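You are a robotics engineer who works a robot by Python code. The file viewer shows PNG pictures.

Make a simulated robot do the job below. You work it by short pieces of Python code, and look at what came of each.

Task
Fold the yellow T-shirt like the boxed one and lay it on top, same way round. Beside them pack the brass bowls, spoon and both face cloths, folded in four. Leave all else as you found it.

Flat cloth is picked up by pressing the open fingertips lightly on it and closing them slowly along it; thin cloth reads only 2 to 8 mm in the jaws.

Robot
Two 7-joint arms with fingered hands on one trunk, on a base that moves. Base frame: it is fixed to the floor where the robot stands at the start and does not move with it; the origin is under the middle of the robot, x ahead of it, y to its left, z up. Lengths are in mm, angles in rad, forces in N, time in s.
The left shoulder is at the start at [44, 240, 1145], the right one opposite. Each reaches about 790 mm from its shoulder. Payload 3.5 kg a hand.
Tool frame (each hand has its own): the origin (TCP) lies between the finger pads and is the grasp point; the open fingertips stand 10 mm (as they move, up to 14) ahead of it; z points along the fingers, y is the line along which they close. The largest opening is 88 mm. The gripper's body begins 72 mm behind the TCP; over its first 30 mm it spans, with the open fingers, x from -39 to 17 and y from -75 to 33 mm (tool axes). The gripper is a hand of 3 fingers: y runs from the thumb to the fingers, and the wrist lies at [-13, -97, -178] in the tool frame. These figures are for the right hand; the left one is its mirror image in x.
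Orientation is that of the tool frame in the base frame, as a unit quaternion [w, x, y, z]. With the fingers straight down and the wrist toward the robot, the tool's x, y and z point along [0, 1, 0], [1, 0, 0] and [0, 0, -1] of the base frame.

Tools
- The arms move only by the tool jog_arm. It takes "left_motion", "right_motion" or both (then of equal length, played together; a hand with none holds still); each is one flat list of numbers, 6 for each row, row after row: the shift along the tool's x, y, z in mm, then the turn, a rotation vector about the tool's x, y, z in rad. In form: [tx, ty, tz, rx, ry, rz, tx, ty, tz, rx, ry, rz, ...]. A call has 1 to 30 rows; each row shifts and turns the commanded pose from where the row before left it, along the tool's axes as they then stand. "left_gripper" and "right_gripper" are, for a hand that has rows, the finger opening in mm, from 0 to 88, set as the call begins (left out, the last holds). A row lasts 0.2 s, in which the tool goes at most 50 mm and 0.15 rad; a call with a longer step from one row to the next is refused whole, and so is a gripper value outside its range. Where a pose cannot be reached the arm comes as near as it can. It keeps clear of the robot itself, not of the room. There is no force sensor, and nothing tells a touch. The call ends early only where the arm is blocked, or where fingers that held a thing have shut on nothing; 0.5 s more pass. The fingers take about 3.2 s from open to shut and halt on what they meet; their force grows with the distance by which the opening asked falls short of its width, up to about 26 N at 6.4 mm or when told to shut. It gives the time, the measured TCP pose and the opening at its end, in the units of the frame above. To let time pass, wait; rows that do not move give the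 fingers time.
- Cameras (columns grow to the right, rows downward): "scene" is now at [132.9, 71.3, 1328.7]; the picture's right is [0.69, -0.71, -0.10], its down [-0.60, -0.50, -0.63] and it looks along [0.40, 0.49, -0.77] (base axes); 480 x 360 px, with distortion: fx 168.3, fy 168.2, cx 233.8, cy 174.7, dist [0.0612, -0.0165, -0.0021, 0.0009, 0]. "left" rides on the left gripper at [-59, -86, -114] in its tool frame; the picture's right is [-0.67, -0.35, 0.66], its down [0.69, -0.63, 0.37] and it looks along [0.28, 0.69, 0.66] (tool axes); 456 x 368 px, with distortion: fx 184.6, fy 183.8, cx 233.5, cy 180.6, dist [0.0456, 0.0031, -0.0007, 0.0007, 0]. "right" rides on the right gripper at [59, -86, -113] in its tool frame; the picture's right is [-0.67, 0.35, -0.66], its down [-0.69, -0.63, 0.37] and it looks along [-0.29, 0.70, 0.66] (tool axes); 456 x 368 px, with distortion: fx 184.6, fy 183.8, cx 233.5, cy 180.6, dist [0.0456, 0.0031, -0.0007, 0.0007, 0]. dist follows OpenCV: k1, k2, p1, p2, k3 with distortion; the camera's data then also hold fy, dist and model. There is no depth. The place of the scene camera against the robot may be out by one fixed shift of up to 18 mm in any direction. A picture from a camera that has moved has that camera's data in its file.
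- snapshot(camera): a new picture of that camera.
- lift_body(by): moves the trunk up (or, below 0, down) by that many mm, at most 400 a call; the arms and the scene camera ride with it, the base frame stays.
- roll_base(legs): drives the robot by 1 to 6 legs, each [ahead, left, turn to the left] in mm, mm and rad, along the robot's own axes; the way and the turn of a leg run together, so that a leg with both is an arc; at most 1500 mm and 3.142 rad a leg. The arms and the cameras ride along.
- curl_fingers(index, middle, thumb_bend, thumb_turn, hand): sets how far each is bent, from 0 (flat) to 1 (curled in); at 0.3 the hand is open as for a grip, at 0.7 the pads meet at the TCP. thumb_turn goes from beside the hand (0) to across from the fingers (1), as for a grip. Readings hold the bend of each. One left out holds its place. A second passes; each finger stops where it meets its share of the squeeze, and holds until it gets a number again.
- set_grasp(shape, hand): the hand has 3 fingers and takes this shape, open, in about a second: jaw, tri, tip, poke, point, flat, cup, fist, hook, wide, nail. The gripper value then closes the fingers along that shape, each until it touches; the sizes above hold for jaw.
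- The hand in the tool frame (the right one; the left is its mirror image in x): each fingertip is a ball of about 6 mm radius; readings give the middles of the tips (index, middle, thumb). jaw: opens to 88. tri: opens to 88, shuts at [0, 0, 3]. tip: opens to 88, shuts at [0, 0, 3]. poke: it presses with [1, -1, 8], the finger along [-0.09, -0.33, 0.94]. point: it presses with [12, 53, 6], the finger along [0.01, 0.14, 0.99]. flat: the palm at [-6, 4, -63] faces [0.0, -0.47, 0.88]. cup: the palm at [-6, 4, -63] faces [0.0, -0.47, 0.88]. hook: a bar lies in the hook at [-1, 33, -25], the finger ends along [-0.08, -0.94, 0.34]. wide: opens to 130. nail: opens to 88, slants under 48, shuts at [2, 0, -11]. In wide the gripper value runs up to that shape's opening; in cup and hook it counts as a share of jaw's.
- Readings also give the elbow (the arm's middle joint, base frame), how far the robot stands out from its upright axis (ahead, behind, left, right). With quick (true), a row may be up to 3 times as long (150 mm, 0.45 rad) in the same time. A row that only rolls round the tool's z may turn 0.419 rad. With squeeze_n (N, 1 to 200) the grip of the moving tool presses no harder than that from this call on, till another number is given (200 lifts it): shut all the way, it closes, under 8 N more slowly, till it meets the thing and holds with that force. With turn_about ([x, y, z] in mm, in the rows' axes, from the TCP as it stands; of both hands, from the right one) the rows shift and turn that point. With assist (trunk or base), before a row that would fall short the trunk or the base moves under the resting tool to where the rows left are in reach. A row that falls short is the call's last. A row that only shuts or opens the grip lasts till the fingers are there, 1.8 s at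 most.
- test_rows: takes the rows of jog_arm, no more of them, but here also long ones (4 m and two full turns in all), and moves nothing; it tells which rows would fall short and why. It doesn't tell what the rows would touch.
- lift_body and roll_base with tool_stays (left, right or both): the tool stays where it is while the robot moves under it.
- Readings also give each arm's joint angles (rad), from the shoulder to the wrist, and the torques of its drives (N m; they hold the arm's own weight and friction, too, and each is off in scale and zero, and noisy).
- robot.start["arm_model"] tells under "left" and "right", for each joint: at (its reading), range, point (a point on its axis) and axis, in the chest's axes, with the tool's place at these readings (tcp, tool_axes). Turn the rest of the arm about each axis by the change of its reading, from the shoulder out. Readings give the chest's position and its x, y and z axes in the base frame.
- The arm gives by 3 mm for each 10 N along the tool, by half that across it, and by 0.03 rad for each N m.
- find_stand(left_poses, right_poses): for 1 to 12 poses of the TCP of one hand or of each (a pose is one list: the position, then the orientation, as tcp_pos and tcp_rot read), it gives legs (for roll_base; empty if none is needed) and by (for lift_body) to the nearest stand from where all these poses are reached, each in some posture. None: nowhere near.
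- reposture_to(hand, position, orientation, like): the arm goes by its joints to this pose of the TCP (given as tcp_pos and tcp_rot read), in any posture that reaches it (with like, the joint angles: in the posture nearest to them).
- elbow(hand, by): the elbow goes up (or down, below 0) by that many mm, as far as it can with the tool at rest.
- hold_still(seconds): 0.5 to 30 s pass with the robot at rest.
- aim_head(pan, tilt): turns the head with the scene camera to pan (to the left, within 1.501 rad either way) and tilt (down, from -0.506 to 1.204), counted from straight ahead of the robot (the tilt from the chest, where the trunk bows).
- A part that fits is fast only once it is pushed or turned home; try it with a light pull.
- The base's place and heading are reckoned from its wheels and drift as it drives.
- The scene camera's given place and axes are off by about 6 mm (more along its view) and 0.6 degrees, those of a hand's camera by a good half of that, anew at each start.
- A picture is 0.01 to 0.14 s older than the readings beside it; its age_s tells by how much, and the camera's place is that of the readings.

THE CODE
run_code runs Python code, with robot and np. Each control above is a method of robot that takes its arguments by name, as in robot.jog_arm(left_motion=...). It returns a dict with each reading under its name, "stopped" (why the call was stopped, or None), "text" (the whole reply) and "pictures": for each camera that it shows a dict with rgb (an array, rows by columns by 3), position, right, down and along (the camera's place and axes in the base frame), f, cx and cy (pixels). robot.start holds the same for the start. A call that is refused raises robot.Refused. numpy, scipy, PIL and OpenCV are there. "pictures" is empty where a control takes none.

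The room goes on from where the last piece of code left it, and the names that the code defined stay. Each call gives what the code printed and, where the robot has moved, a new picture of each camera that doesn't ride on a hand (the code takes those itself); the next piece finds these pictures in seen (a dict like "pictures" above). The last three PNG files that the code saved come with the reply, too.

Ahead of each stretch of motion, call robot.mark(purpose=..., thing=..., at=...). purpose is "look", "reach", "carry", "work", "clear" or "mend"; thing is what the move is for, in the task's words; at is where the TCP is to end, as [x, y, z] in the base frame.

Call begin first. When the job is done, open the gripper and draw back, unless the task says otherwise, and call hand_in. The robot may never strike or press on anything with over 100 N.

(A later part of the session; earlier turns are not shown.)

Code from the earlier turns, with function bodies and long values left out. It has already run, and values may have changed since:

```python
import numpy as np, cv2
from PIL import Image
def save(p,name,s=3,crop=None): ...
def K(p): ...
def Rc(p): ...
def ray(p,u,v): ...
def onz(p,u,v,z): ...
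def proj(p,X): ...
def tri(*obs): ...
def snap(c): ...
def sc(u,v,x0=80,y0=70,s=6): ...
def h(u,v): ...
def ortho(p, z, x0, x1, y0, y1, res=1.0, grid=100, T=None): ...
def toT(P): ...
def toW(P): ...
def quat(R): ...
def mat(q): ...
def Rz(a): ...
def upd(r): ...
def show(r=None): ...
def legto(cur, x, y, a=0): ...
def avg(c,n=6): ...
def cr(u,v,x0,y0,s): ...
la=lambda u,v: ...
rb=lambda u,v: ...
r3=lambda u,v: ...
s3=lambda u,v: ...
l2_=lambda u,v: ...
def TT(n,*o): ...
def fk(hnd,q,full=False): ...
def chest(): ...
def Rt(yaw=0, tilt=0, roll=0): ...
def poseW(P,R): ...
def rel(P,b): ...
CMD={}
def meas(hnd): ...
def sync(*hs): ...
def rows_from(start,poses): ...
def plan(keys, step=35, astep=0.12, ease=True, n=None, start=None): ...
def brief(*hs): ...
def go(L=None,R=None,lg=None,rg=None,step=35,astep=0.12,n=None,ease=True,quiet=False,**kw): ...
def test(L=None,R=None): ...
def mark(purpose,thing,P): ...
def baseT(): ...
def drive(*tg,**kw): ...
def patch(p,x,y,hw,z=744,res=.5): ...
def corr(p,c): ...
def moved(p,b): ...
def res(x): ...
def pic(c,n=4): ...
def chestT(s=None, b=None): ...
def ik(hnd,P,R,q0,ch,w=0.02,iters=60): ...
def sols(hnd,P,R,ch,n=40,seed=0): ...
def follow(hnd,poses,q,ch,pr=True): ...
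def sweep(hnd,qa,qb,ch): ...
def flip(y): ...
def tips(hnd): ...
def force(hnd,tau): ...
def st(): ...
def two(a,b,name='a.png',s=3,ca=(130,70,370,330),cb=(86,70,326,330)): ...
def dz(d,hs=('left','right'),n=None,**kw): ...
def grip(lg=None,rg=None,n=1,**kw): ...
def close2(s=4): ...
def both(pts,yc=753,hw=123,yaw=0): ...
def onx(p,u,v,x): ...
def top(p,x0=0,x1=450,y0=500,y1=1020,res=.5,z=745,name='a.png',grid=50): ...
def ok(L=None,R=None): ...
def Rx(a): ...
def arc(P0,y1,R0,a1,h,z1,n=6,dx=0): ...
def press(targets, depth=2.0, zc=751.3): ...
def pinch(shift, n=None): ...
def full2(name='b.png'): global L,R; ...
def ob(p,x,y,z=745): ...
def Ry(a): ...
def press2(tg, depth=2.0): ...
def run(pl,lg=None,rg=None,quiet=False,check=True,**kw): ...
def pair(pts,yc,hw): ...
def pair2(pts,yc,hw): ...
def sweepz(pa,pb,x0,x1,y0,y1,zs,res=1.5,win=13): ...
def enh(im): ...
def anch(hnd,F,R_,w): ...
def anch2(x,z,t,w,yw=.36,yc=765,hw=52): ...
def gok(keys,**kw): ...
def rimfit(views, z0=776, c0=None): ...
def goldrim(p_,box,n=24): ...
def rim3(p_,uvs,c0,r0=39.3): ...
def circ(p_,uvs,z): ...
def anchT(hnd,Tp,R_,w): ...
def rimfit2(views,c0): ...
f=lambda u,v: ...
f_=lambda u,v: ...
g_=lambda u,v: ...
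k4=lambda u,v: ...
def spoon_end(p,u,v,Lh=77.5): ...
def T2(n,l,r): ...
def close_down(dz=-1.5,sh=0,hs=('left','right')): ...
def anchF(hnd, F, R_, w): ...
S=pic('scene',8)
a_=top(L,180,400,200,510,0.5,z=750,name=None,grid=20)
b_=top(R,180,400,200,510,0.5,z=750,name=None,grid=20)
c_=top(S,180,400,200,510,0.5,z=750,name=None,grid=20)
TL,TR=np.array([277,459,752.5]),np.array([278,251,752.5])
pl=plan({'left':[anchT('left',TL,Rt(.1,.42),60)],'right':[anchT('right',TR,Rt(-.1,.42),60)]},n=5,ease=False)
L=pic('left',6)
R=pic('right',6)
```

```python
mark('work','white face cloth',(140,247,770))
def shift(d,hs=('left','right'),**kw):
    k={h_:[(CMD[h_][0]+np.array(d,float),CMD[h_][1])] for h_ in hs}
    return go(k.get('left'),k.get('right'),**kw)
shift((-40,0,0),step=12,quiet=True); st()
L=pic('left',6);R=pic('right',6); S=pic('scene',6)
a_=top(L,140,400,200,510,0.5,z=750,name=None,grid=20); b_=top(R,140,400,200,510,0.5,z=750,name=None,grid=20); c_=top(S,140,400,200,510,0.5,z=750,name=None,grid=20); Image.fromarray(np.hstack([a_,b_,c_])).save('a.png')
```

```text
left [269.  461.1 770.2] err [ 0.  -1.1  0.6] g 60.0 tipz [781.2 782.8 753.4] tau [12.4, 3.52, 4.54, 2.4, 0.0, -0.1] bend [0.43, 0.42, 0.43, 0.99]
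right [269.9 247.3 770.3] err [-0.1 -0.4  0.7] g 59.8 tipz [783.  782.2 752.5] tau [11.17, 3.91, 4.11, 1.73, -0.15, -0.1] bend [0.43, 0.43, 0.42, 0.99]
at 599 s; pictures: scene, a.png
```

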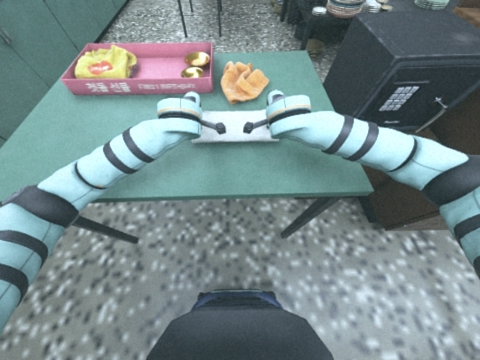

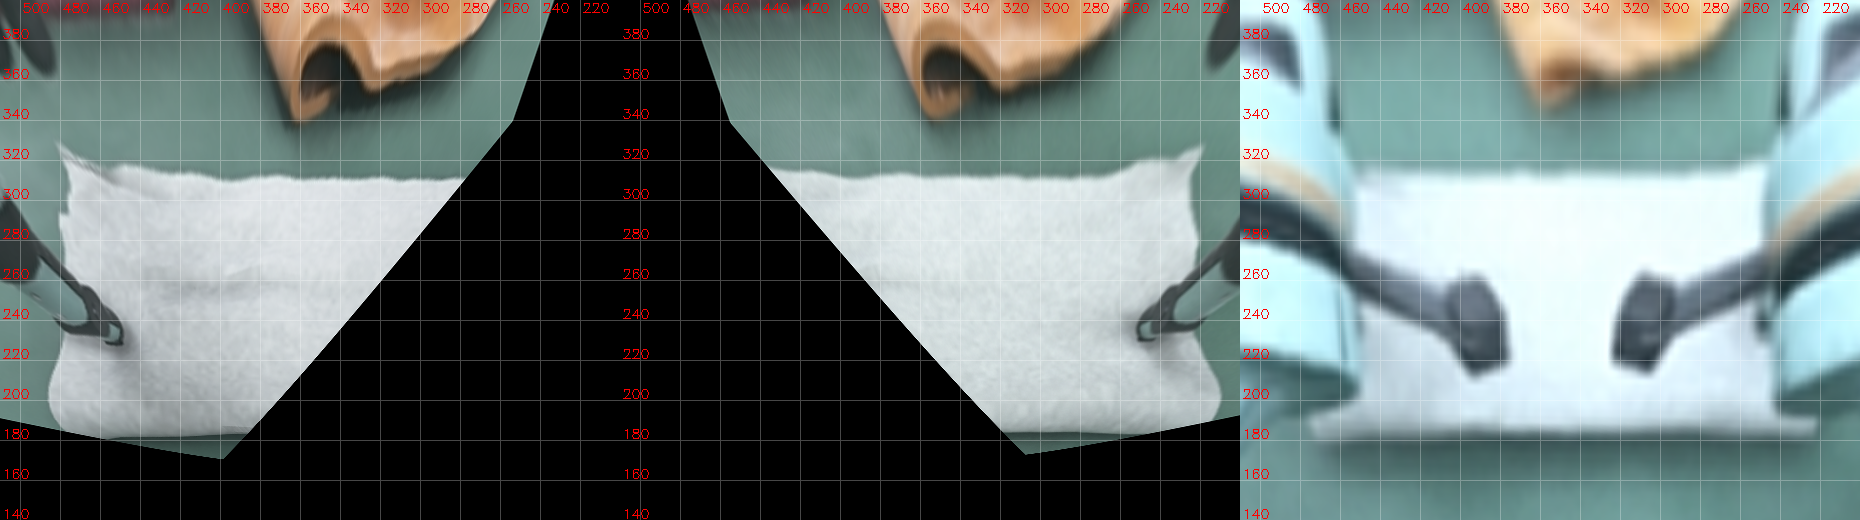

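```python
shift((-135,0,0),step=22,quiet=True); st()
mark('clear','white face cloth',(130,225,830))
go([((134,462,790),Rt(.1,.4)),((140,490,840),Rt(-.4,.2))],[((135,247,790),Rt(-.1,.4)),((135,222,830),Rt(.6,.15))],rg=36,step=25)
full2('c.png'); S=pic('scene',8)
a_=top(L,0,240,190,510,0.5,z=750,name=None,grid=20); b_=top(R,0,240,190,510,0.5,z=750,name=None,grid=20); c_=top(S,0,240,190,510,0.5,z=750,name=None,grid=20); Image.fromarray(np.hstack([a_,b_,c_])).save('a.png')
```

```text
left [134.3 461.6 769.9] err [ 0.4 -0.6  0.3] g 59.8 tipz [780.9 782.5 753.1] tau [9.36, 2.5, 3.69, 2.71, 0.02, -0.15] bend [0.43, 0.42, 0.43, 0.99]
right [134.6 246.5 769.5] err [-0.4 -1.3 -0.1] g 58.0 tipz [782.2 781.4 752.3] tau [8.66, 3.66, 3.55, 1.69, -0.12, -0.23] bend [0.43, 0.43, 0.44, 0.99]
left [140.4 489.1 839.9] err [ 0.4 -0.9 -0.1] 0.001 grip 59.2 q [1.096, 0.819, -0.286, 2.215, 1.414, -1.962, 1.255] el [-78. 754. 820.]
right [134.9 220.3 829.5] err [-0.1 -1.7 -0.5] 0.005 grip 36.2 q [1.265, 1.175, -0.609, 2.169, 1.487, -1.419, 1.028] el [ -88. -106.  912.]
at 603 s; pictures: scene, c.png, a.png
```

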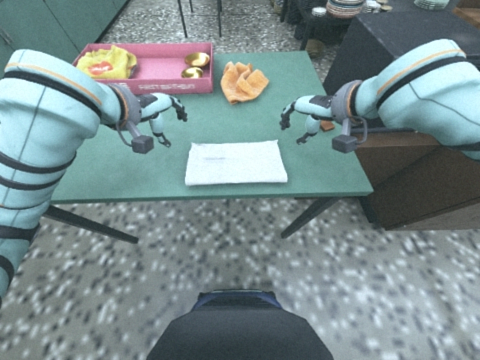

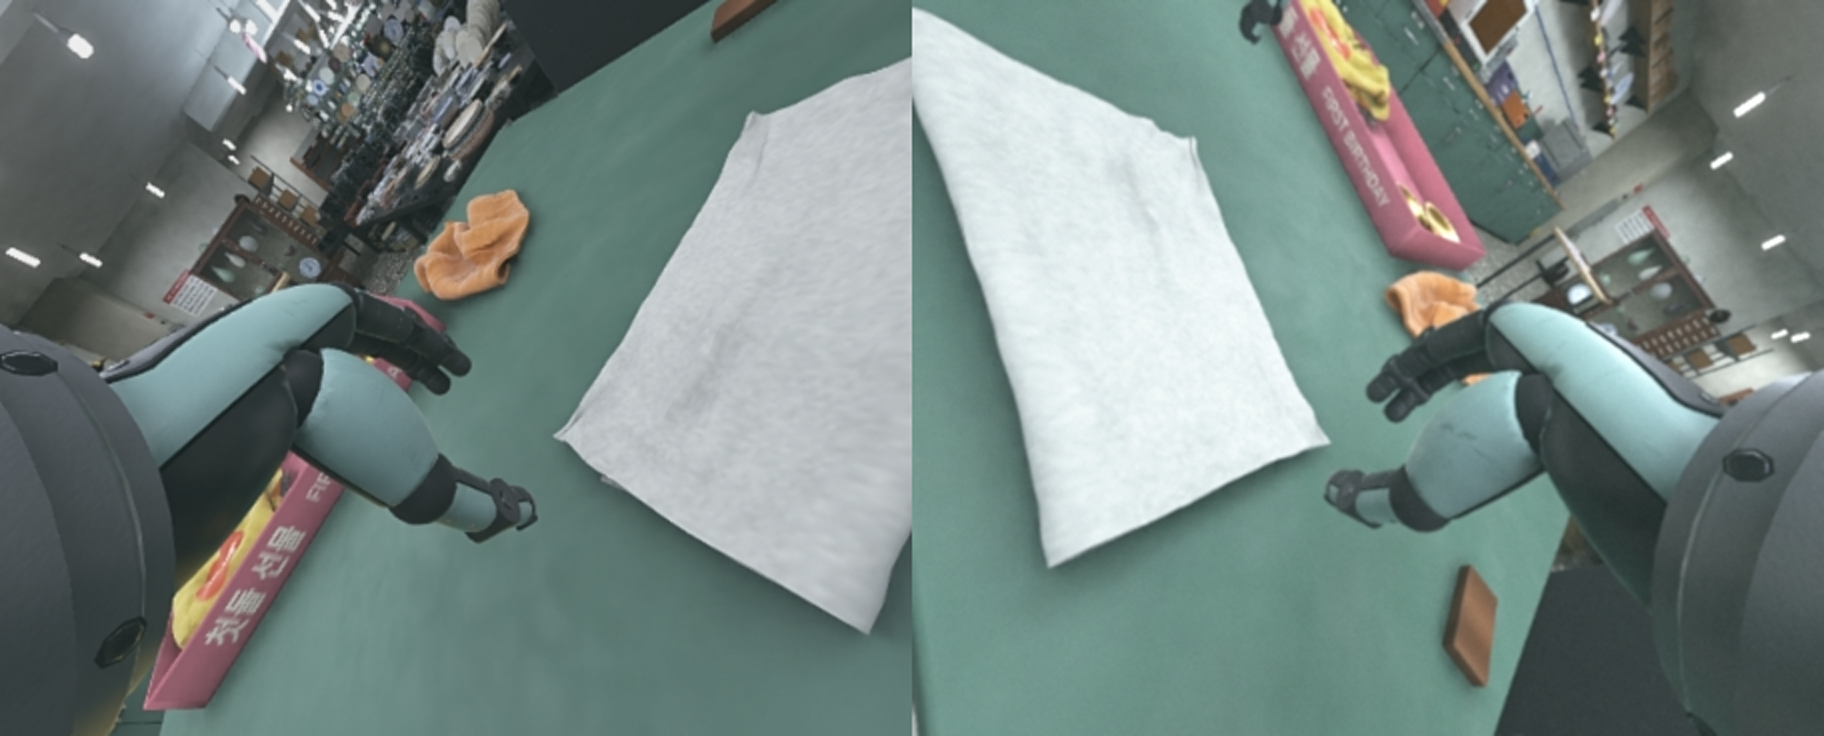

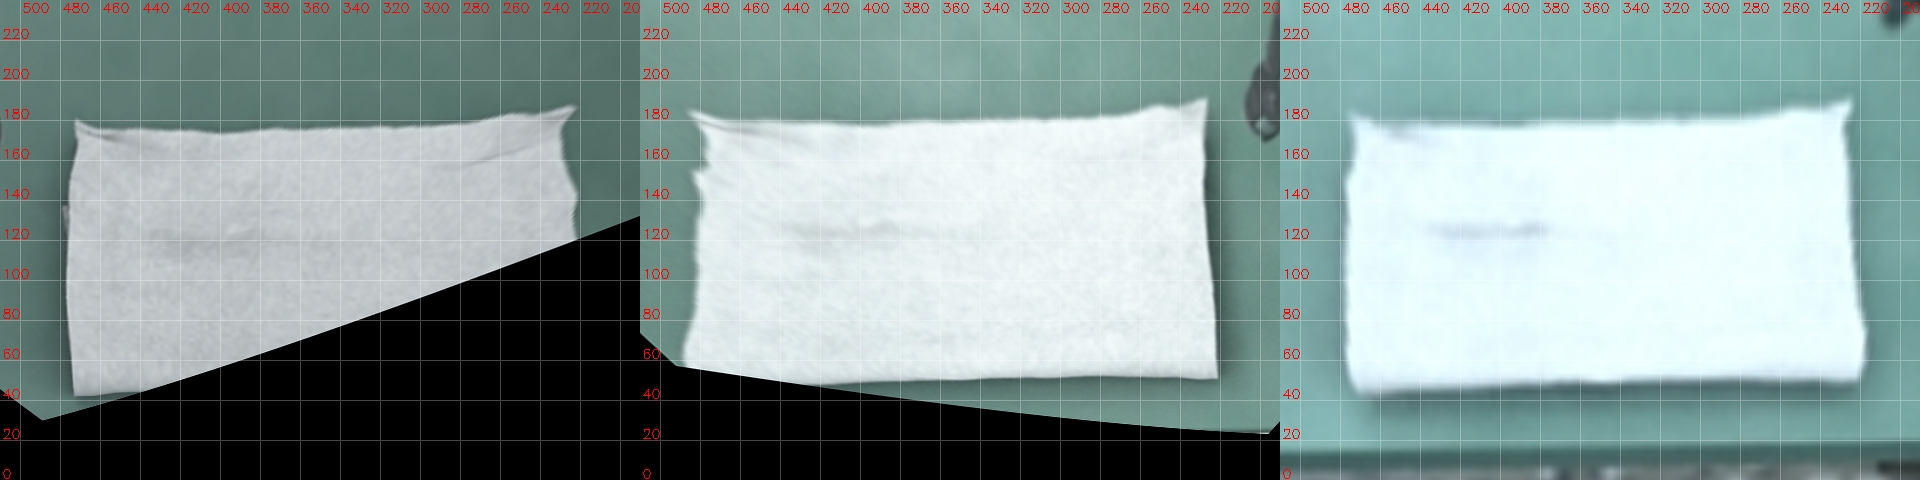

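```python
L=pic('left',12);R=pic('right',12); two(L,R,'a.png',s=7,ca=(265,195,395,315),cb=(90,190,220,310))
```

```text
at 603 s; pictures: a.png
```

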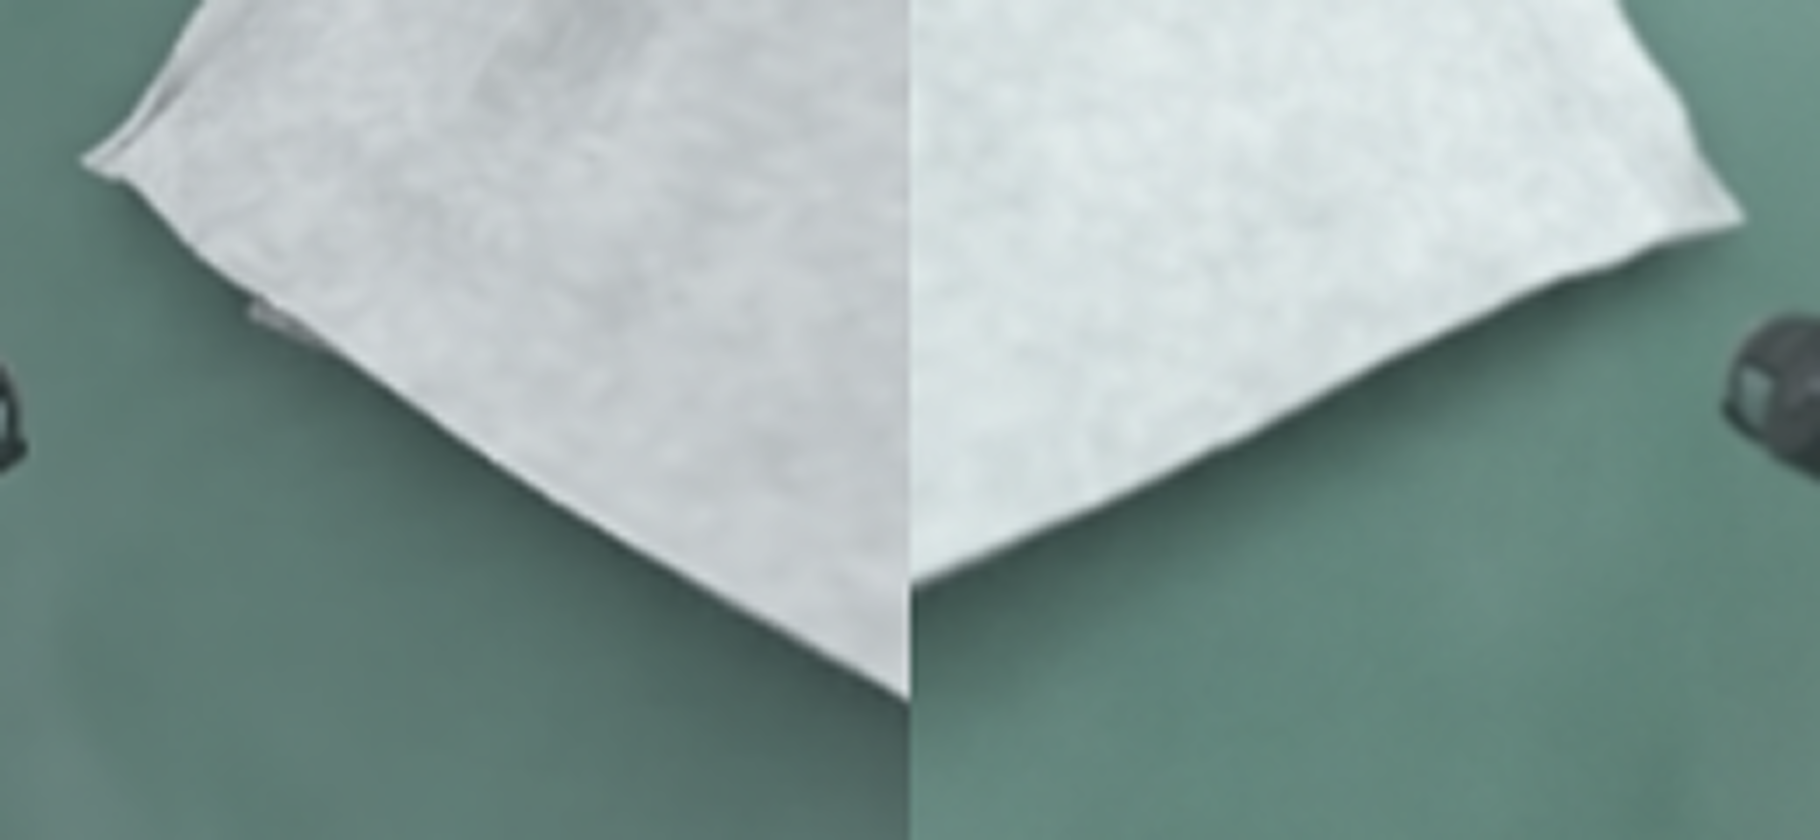

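```python
print('bottom FL',toT(onz(L,300.7,239.7,744)).round(1),'top FL',toT(onz(L,276.5,217.8,752)).round(1))
mark('reach','white face cloth',(110,232,753))
go(None,[((112,205,790),Rt(1.45,.2))],step=30)
R=pic('right',10); save(R,'a.png',2.5); top(R,0,240,170,400,0.25,z=746,name='b.png',grid=20)
```

```text
bottom FL [140.1 478.8 744. ] top FL [177.5 472.6 752. ]
right [111.3 204.  789.3] err [-0.7 -1.  -0.7] 0.004 grip 36.2 q [1.082, 1.117, -0.471, 1.873, 2.211, -1.381, -0.278] el [-107. -109.  872.]
at 605 s; pictures: scene, a.png, b.png
```

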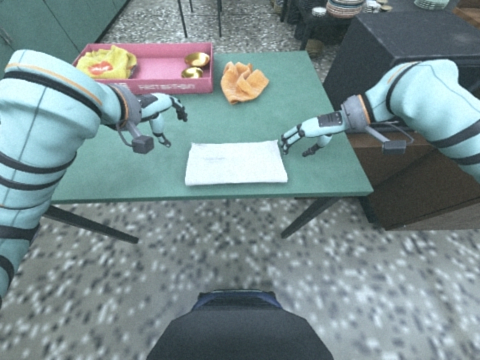

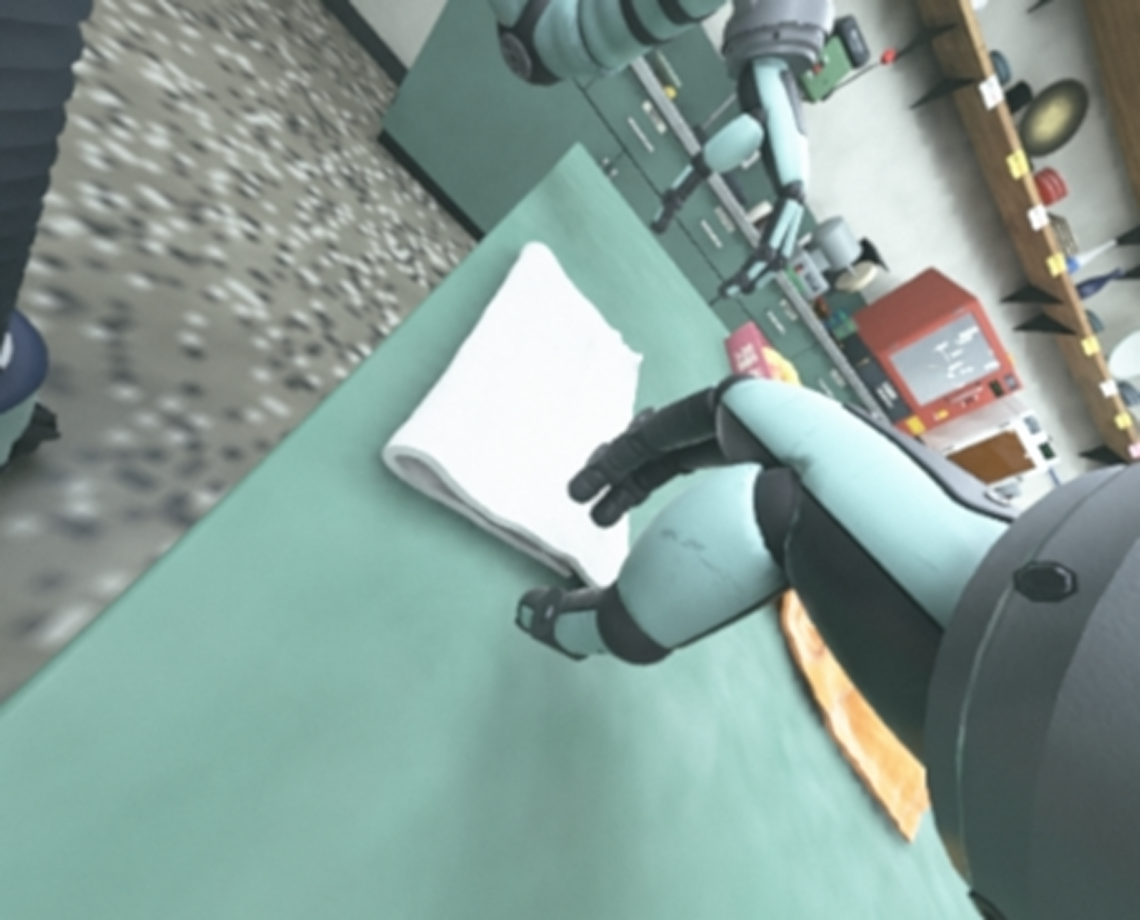

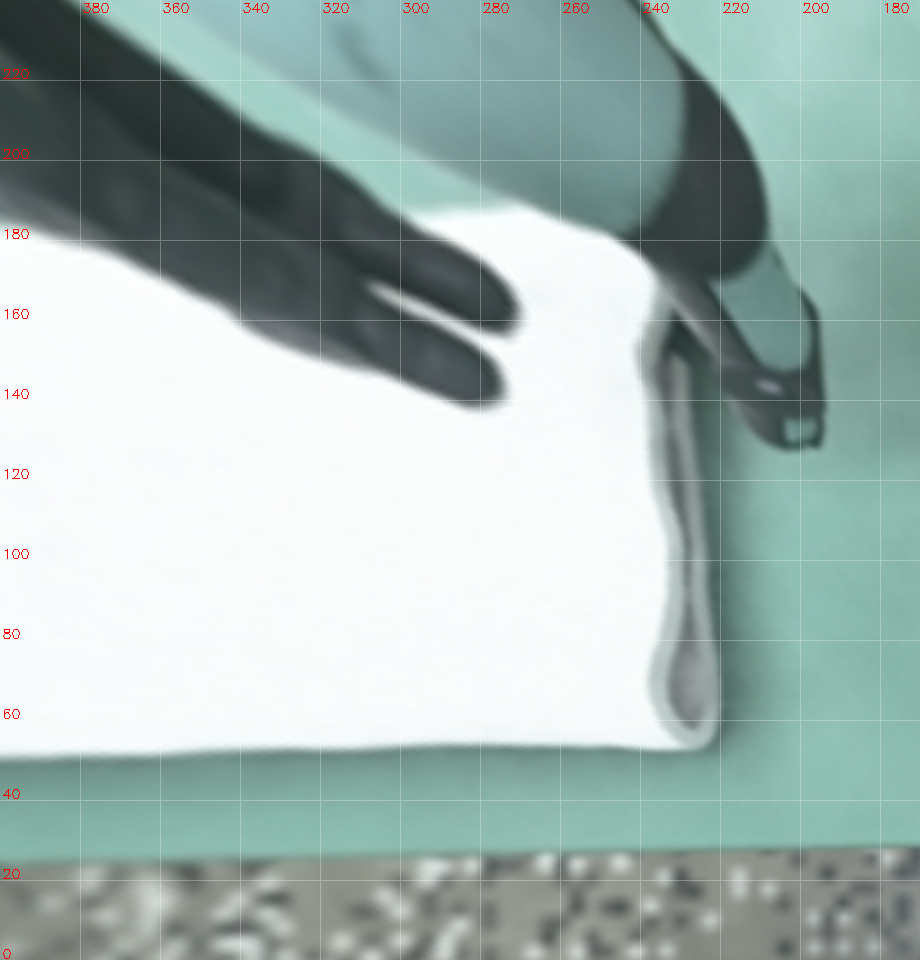

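```python
mark('mend','white face cloth',(178,245,752))
RL,RR=Rt(-.1,-.1),Rt(.1,-.1)
go([((160,470,810),Rt(-.25,0.05)),((170,459,772),RL)],[((155,228,805),Rt(.7,0.05)),((178,245,772),RR)],lg=25,rg=25,step=30)
L=pic('left',6);R=pic('right',6); two(L,R,'c.png',s=4,ca=(130,110,350,310),cb=(106,110,326,310))
a_=top(L,100,240,380,510,0.25,z=747,name=None,grid=10); b_=top(R,100,240,200,330,0.25,z=747,name=None,grid=10); Image.fromarray(np.hstack([a_,b_])).save('a.png')
print(tips('left').round(1),tips('right').round(1))
```

```text
left [170.6 458.2 770.9] err [ 0.6 -0.8 -1.1] 0.008 grip 23.8 q [1.279, 0.689, -0.572, 1.89, 1.47, -2.197, 1.658] el [-39. 701. 833.]
right [178.1 244.4 771.9] err [ 0.1 -0.6 -0.1] 0.007 grip 26.6 q [1.548, 0.951, -0.984, 1.878, 1.506, -1.766, 1.669] el [-26. -35. 925.]
[[187.4 450.7 766.4]
 [188.7 465.  764.6]
 [151.8 461.  770.7]] [[194.9 250.8 767.2]
 [196.2 236.2 767.3]
 [159.3 242.8 771.2]]
at 608 s; pictures: scene, c.png, a.png
```

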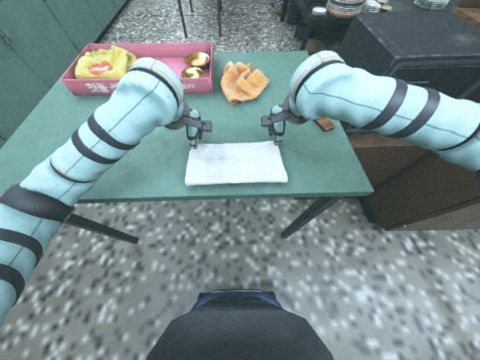

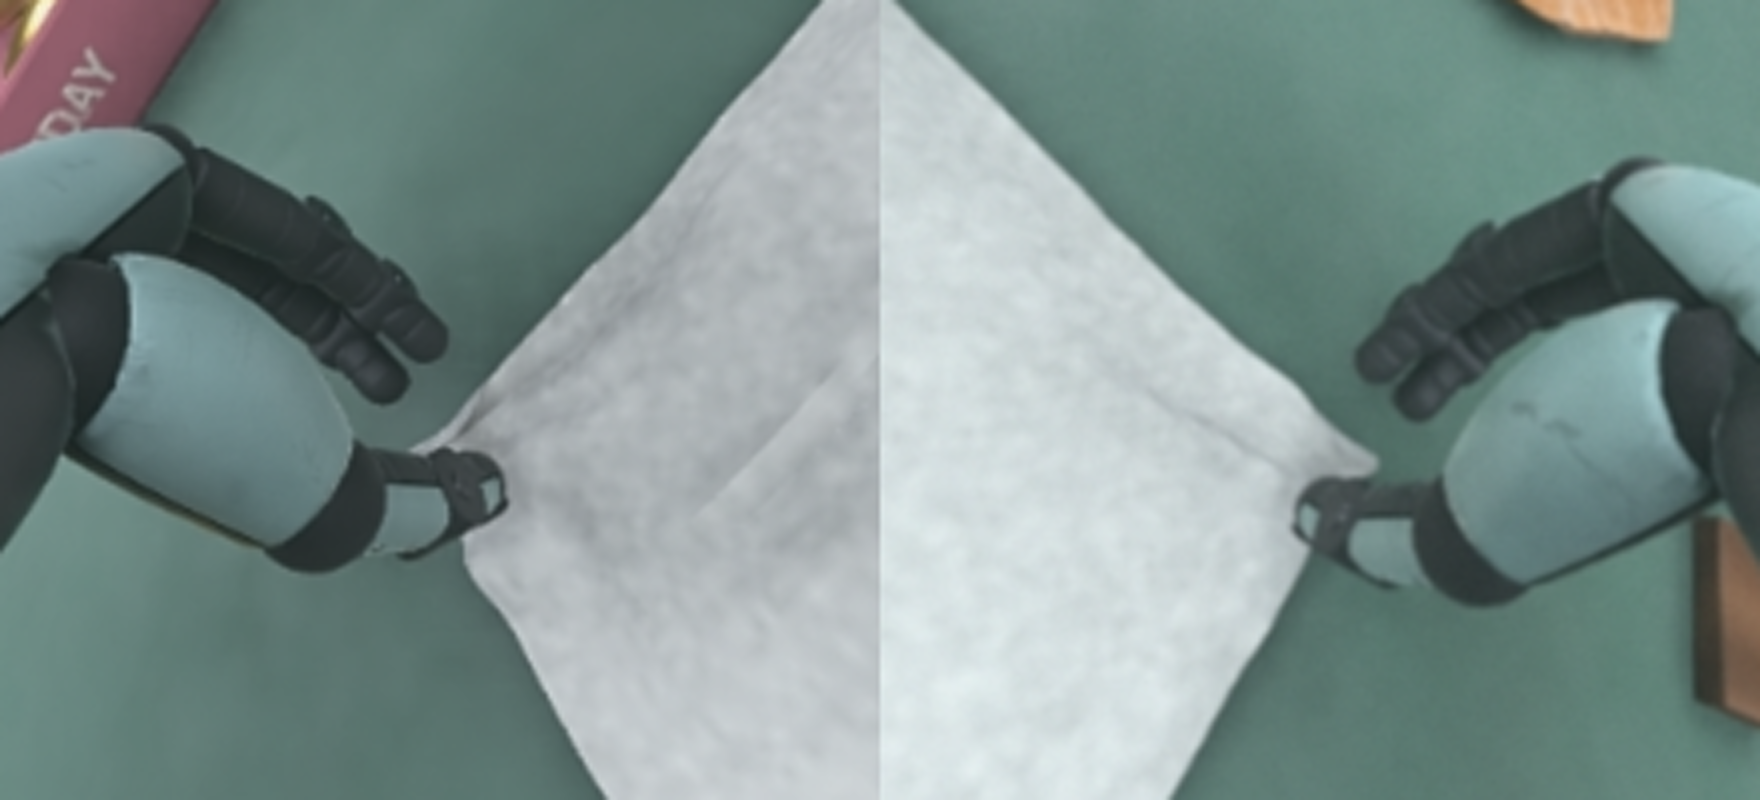

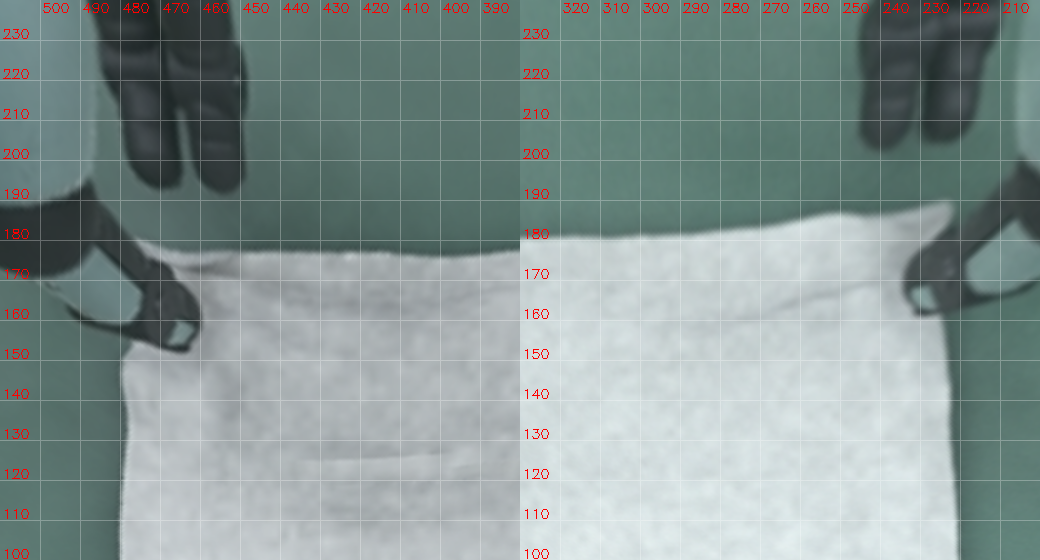

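```python
go([((171,458,760),RL)],[((181,245,760),RR)],step=10,quiet=True)
press2({'left':(171,458,RL),'right':(181,245,RR)},depth=2.5); st()
close_down(dz=-1.5,sh=10); st()
shift((-6,0,26),step=10,quiet=True); st()
L=pic('left',6);R=pic('right',6); two(L,R,'c.png',s=4,ca=(130,110,350,310),cb=(106,110,326,310))
```

```text
left [171.5 458.  752.1] err [ 0.3 -1.4  2.3] g 25.2 tipz [747.7 747.7 751.8] tau [8.78, 4.07, 2.79, 1.28, 0.11, -0.27] bend [0.59, 0.59, 0.58, 1.0]
right [180.7 245.5 751.5] err [-0.4 -0.7  1.4] g 26.8 tipz [746.9 746.9 750.8] tau [9.86, 3.81, 3.63, 0.97, 0.1, 0.05] bend [0.59, 0.59, 0.58, 1.0]
left [181.  457.6 751. ] err [-0.1 -0.7  2.7] g 0.0 tipz [749.4 748.9 749.4] tau [9.71, 4.61, 2.84, 1.8, -0.12, -0.07] bend [0.71, 0.72, 0.63, 1.0]
right [189.7 246.9 751.1] err [-1.2 -0.3  2.5] g 0.0 tipz [747.8 747.7 748.8] tau [9.31, 5.36, 3.17, 0.84, -0.32, -0.18] bend [0.71, 0.72, 0.67, 1.0]
left [175.3 457.6 773.6] err [ 0.2 -0.7 -0.7] g 0.0 tipz [771.2 772.  772.3] tau [13.25, 4.02, 4.95, 2.87, -0.23, 0.01] bend [0.71, 0.73, 0.65, 1.0]
right [184.6 246.6 774.2] err [-0.4 -0.5 -0.4] g 0.0 tipz [771.1 772.  773. ] tau [11.56, 4.56, 5.0, 1.25, -0.28, -0.03] bend [0.71, 0.72, 0.69, 1.0]
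at 614 s; pictures: scene, c.png
```

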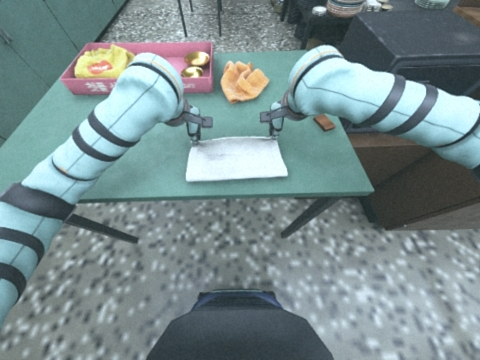

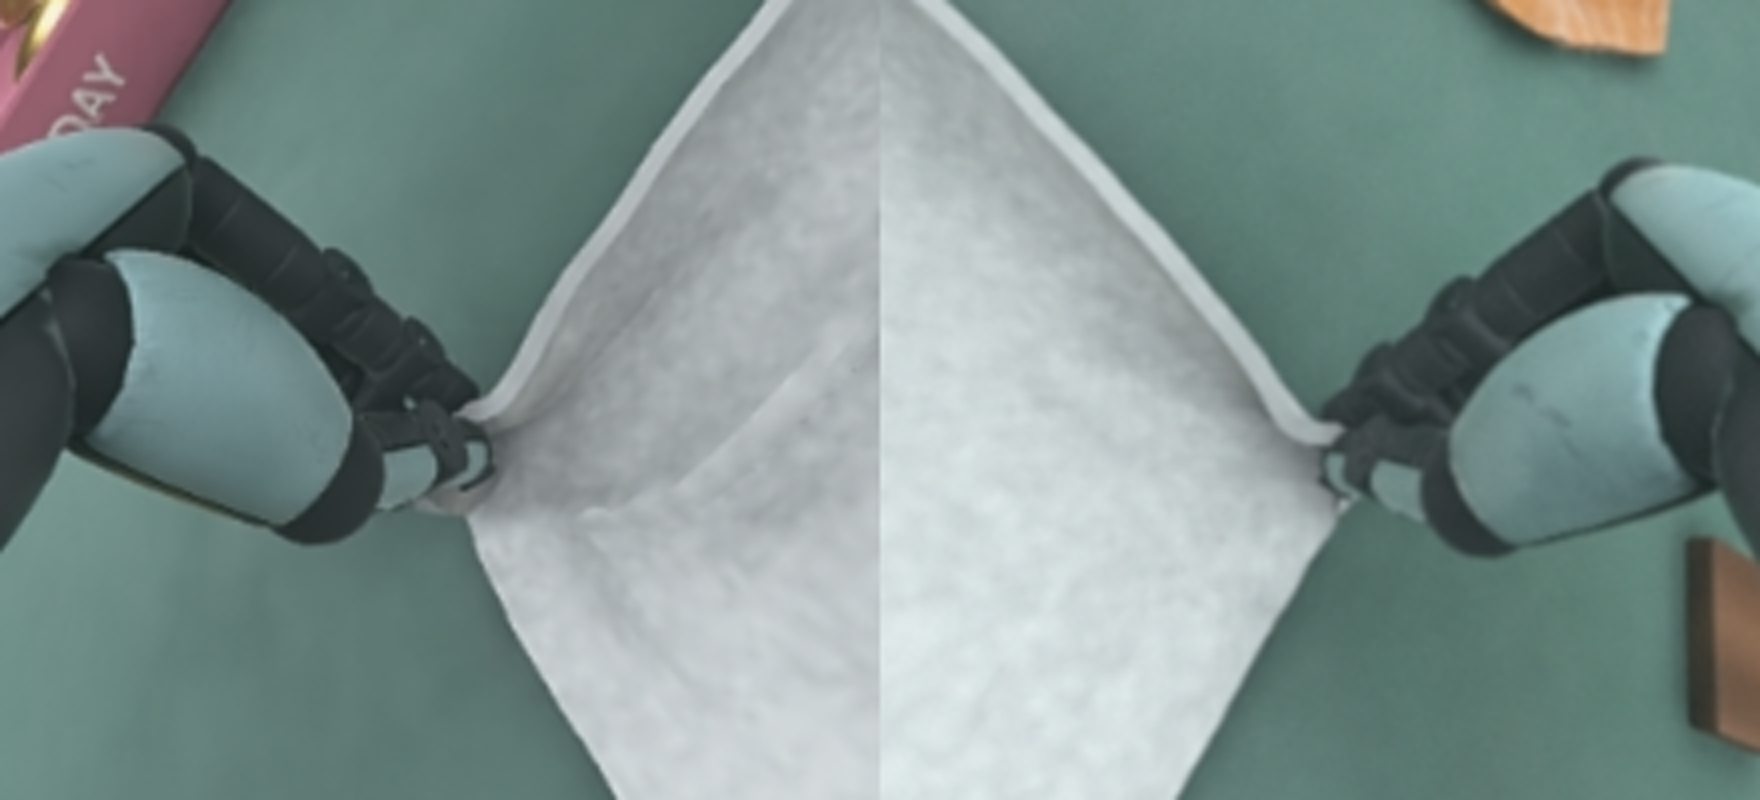

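```python
go([((145,458,805),Rt(-.1,-.05)),((100,458,815),Rt(-.15,0.0))],[((153,246,805),Rt(.1,-.05)),((108,246,815),Rt(.15,0.0))],step=14)
full2('c.png'); S=pic('scene',8); top(S,0,240,190,510,0.4,z=745,name='a.png',grid=20)
```

```text
left [100.  456.8 814. ] err [ 0.  -1.2 -1. ] 0.005 grip 0.0 q [1.318, 0.827, -0.609, 2.239, 1.681, -2.36, 1.986] el [-41. 733. 861.]
right [107.9 245.5 813.6] err [-0.1 -0.5 -1.4] 0.004 grip 0.0 q [1.602, 1.086, -0.983, 2.229, 1.576, -1.876, 1.908] el [-40. -62. 955.]
at 616 s; pictures: scene, c.png, a.png
```

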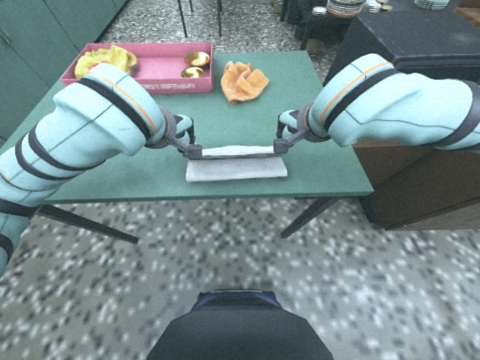

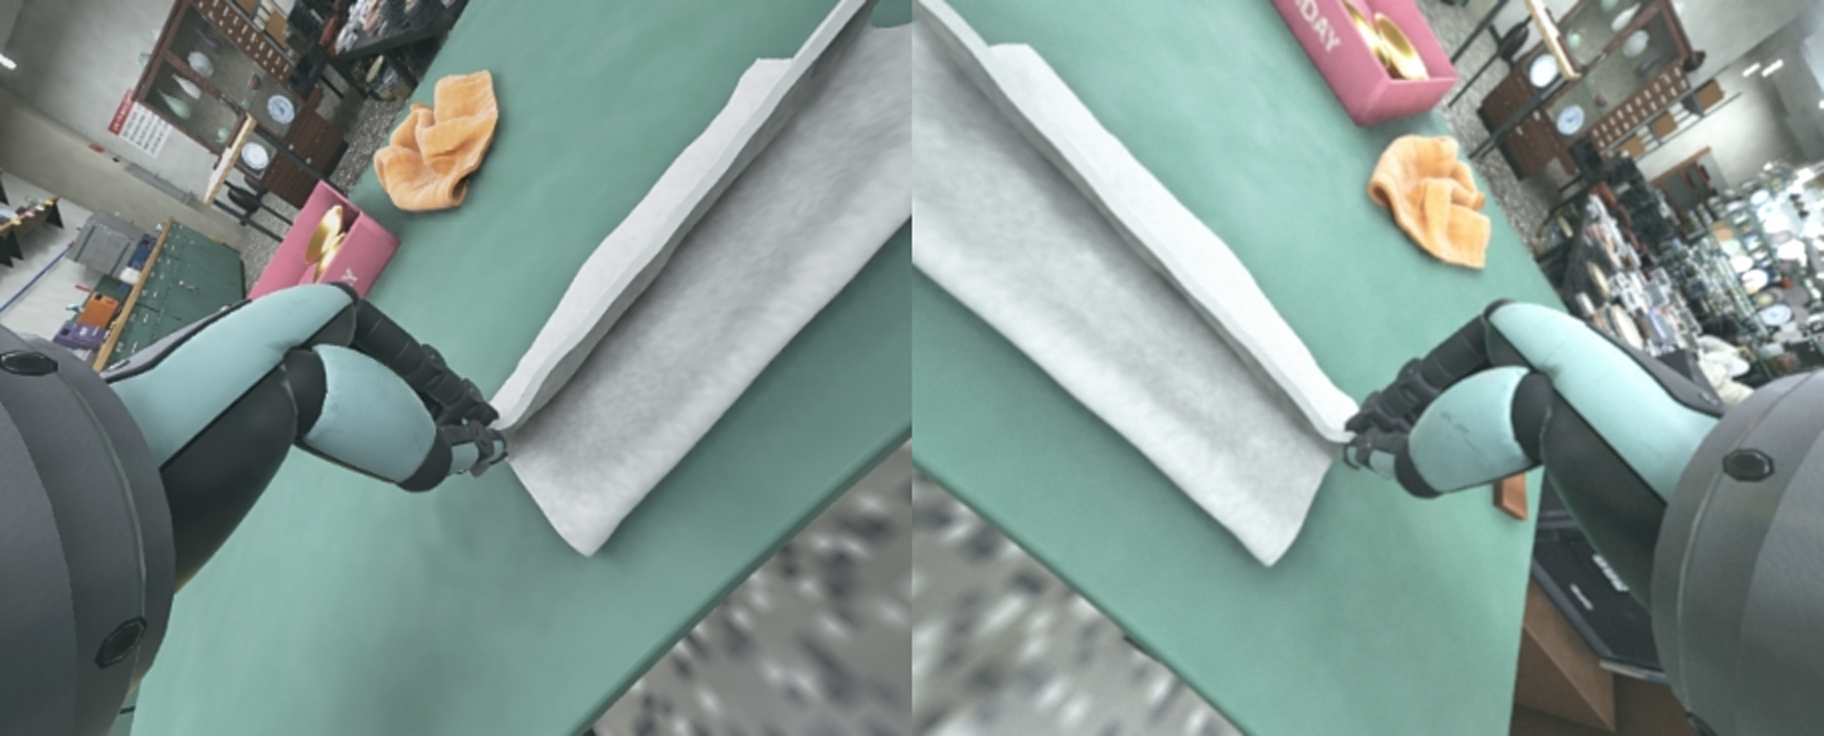

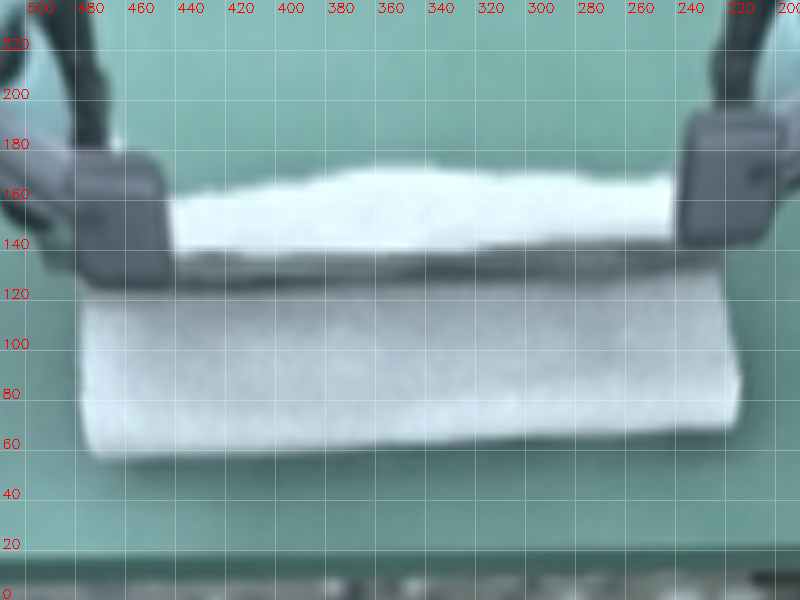

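```python
go([((72,458,848),Rt(-.15,-0.05)),((48,458,846),Rt(-.15,-0.1)),((28,458,826),Rt(-.15,-0.15))],[((80,246,848),Rt(.15,-0.05)),((57,246,846),Rt(.15,-0.1)),((37,246,826),Rt(.15,-0.15))],step=12)
full2('c.png'); S=pic('scene',8); top(S,0,240,190,510,0.4,z=745,name='a.png',grid=20)
```

```text
left [ 28.1 456.2 825.6] err [ 0.1 -1.8 -0.4] 0.004 grip 0.0 q [1.506, 0.97, -0.756, 2.395, 2.03, -2.363, 2.292] el [-33. 750. 923.]
right [ 36.7 245.3 825.1] err [-0.3 -0.7 -0.9] 0.006 grip 0.0 q [1.728, 1.136, -1.028, 2.377, 1.874, -1.965, 2.107] el [-43. -64. 989.]
at 619 s; pictures: scene, c.png, a.png
```

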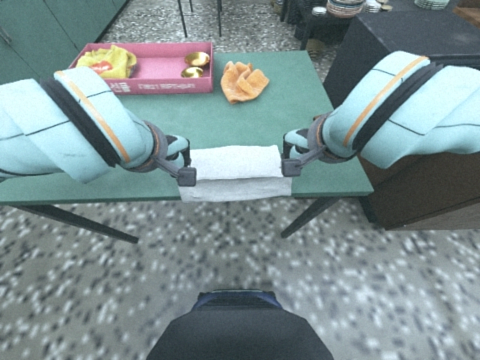

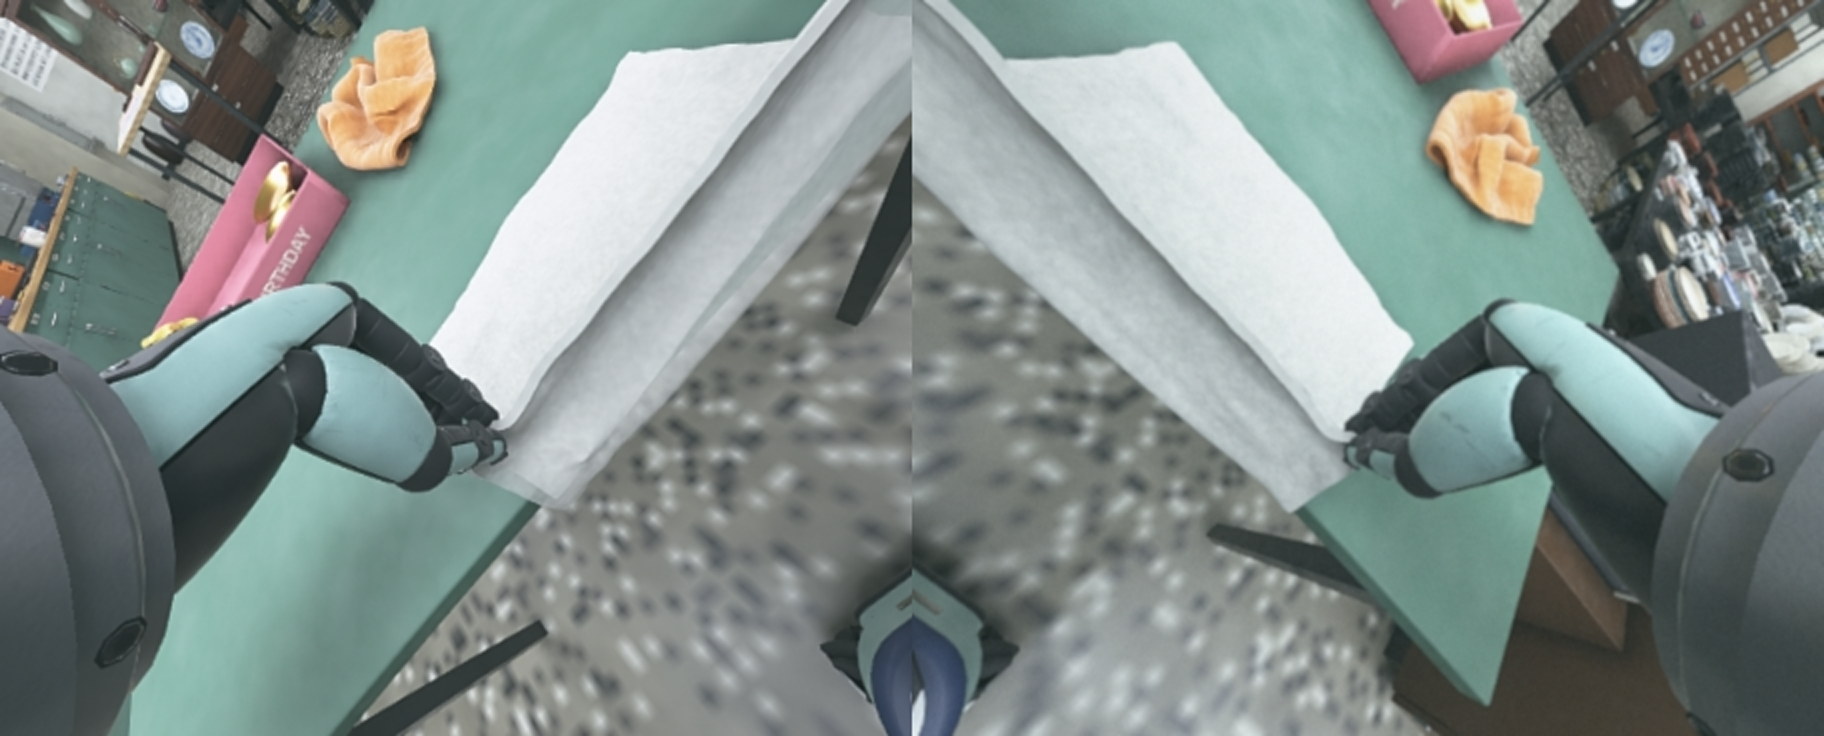

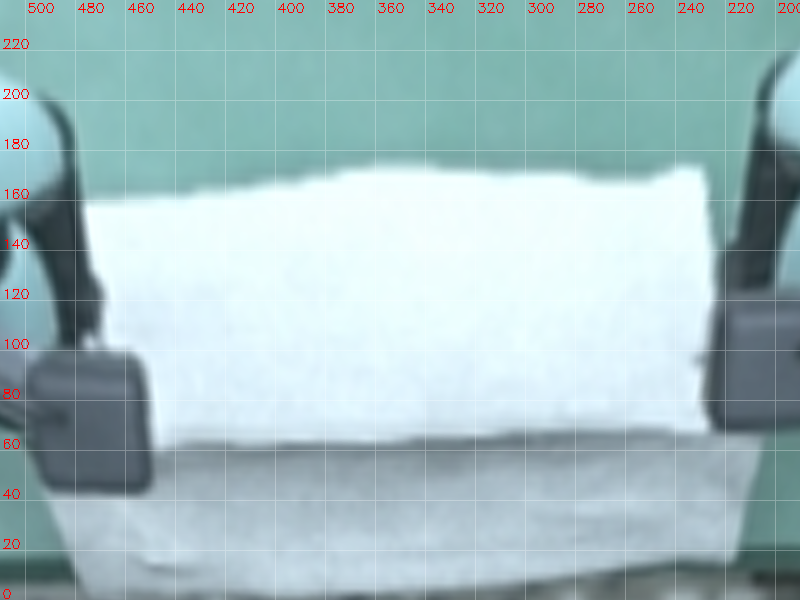

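```python
mark('work','white face cloth',(161,246,760))
go([((70,459,822),Rt(-.12,-0.15)),((112,460,803),Rt(-.1,-0.15)),((140,461,779),Rt(-.05,-0.15)),((149,461,764),Rt(0,-0.15))],[((80,246,822),Rt(.12,-0.15)),((123,246,803),Rt(.1,-0.15)),((151,246,779),Rt(.05,-0.15)),((160,246,764),Rt(0,-0.15))],step=15)
full2('c.png'); S=pic('scene',8); top(S,0,240,190,510,0.4,z=750,name='a.png',grid=20)
```

```text
left [148.9 459.6 763.2] err [-0.1 -1.4 -0.8] 0.005 grip 0.0 q [1.279, 0.71, -0.618, 1.943, 1.569, -2.306, 1.887] el [-40. 707. 835.]
right [160.  245.8 762.8] err [ 0.  -0.2 -1.2] 0.006 grip 0.0 q [1.562, 0.942, -1.021, 1.906, 1.573, -1.859, 1.843] el [-24. -31. 926.]
at 622 s; pictures: scene, c.png, a.png
```

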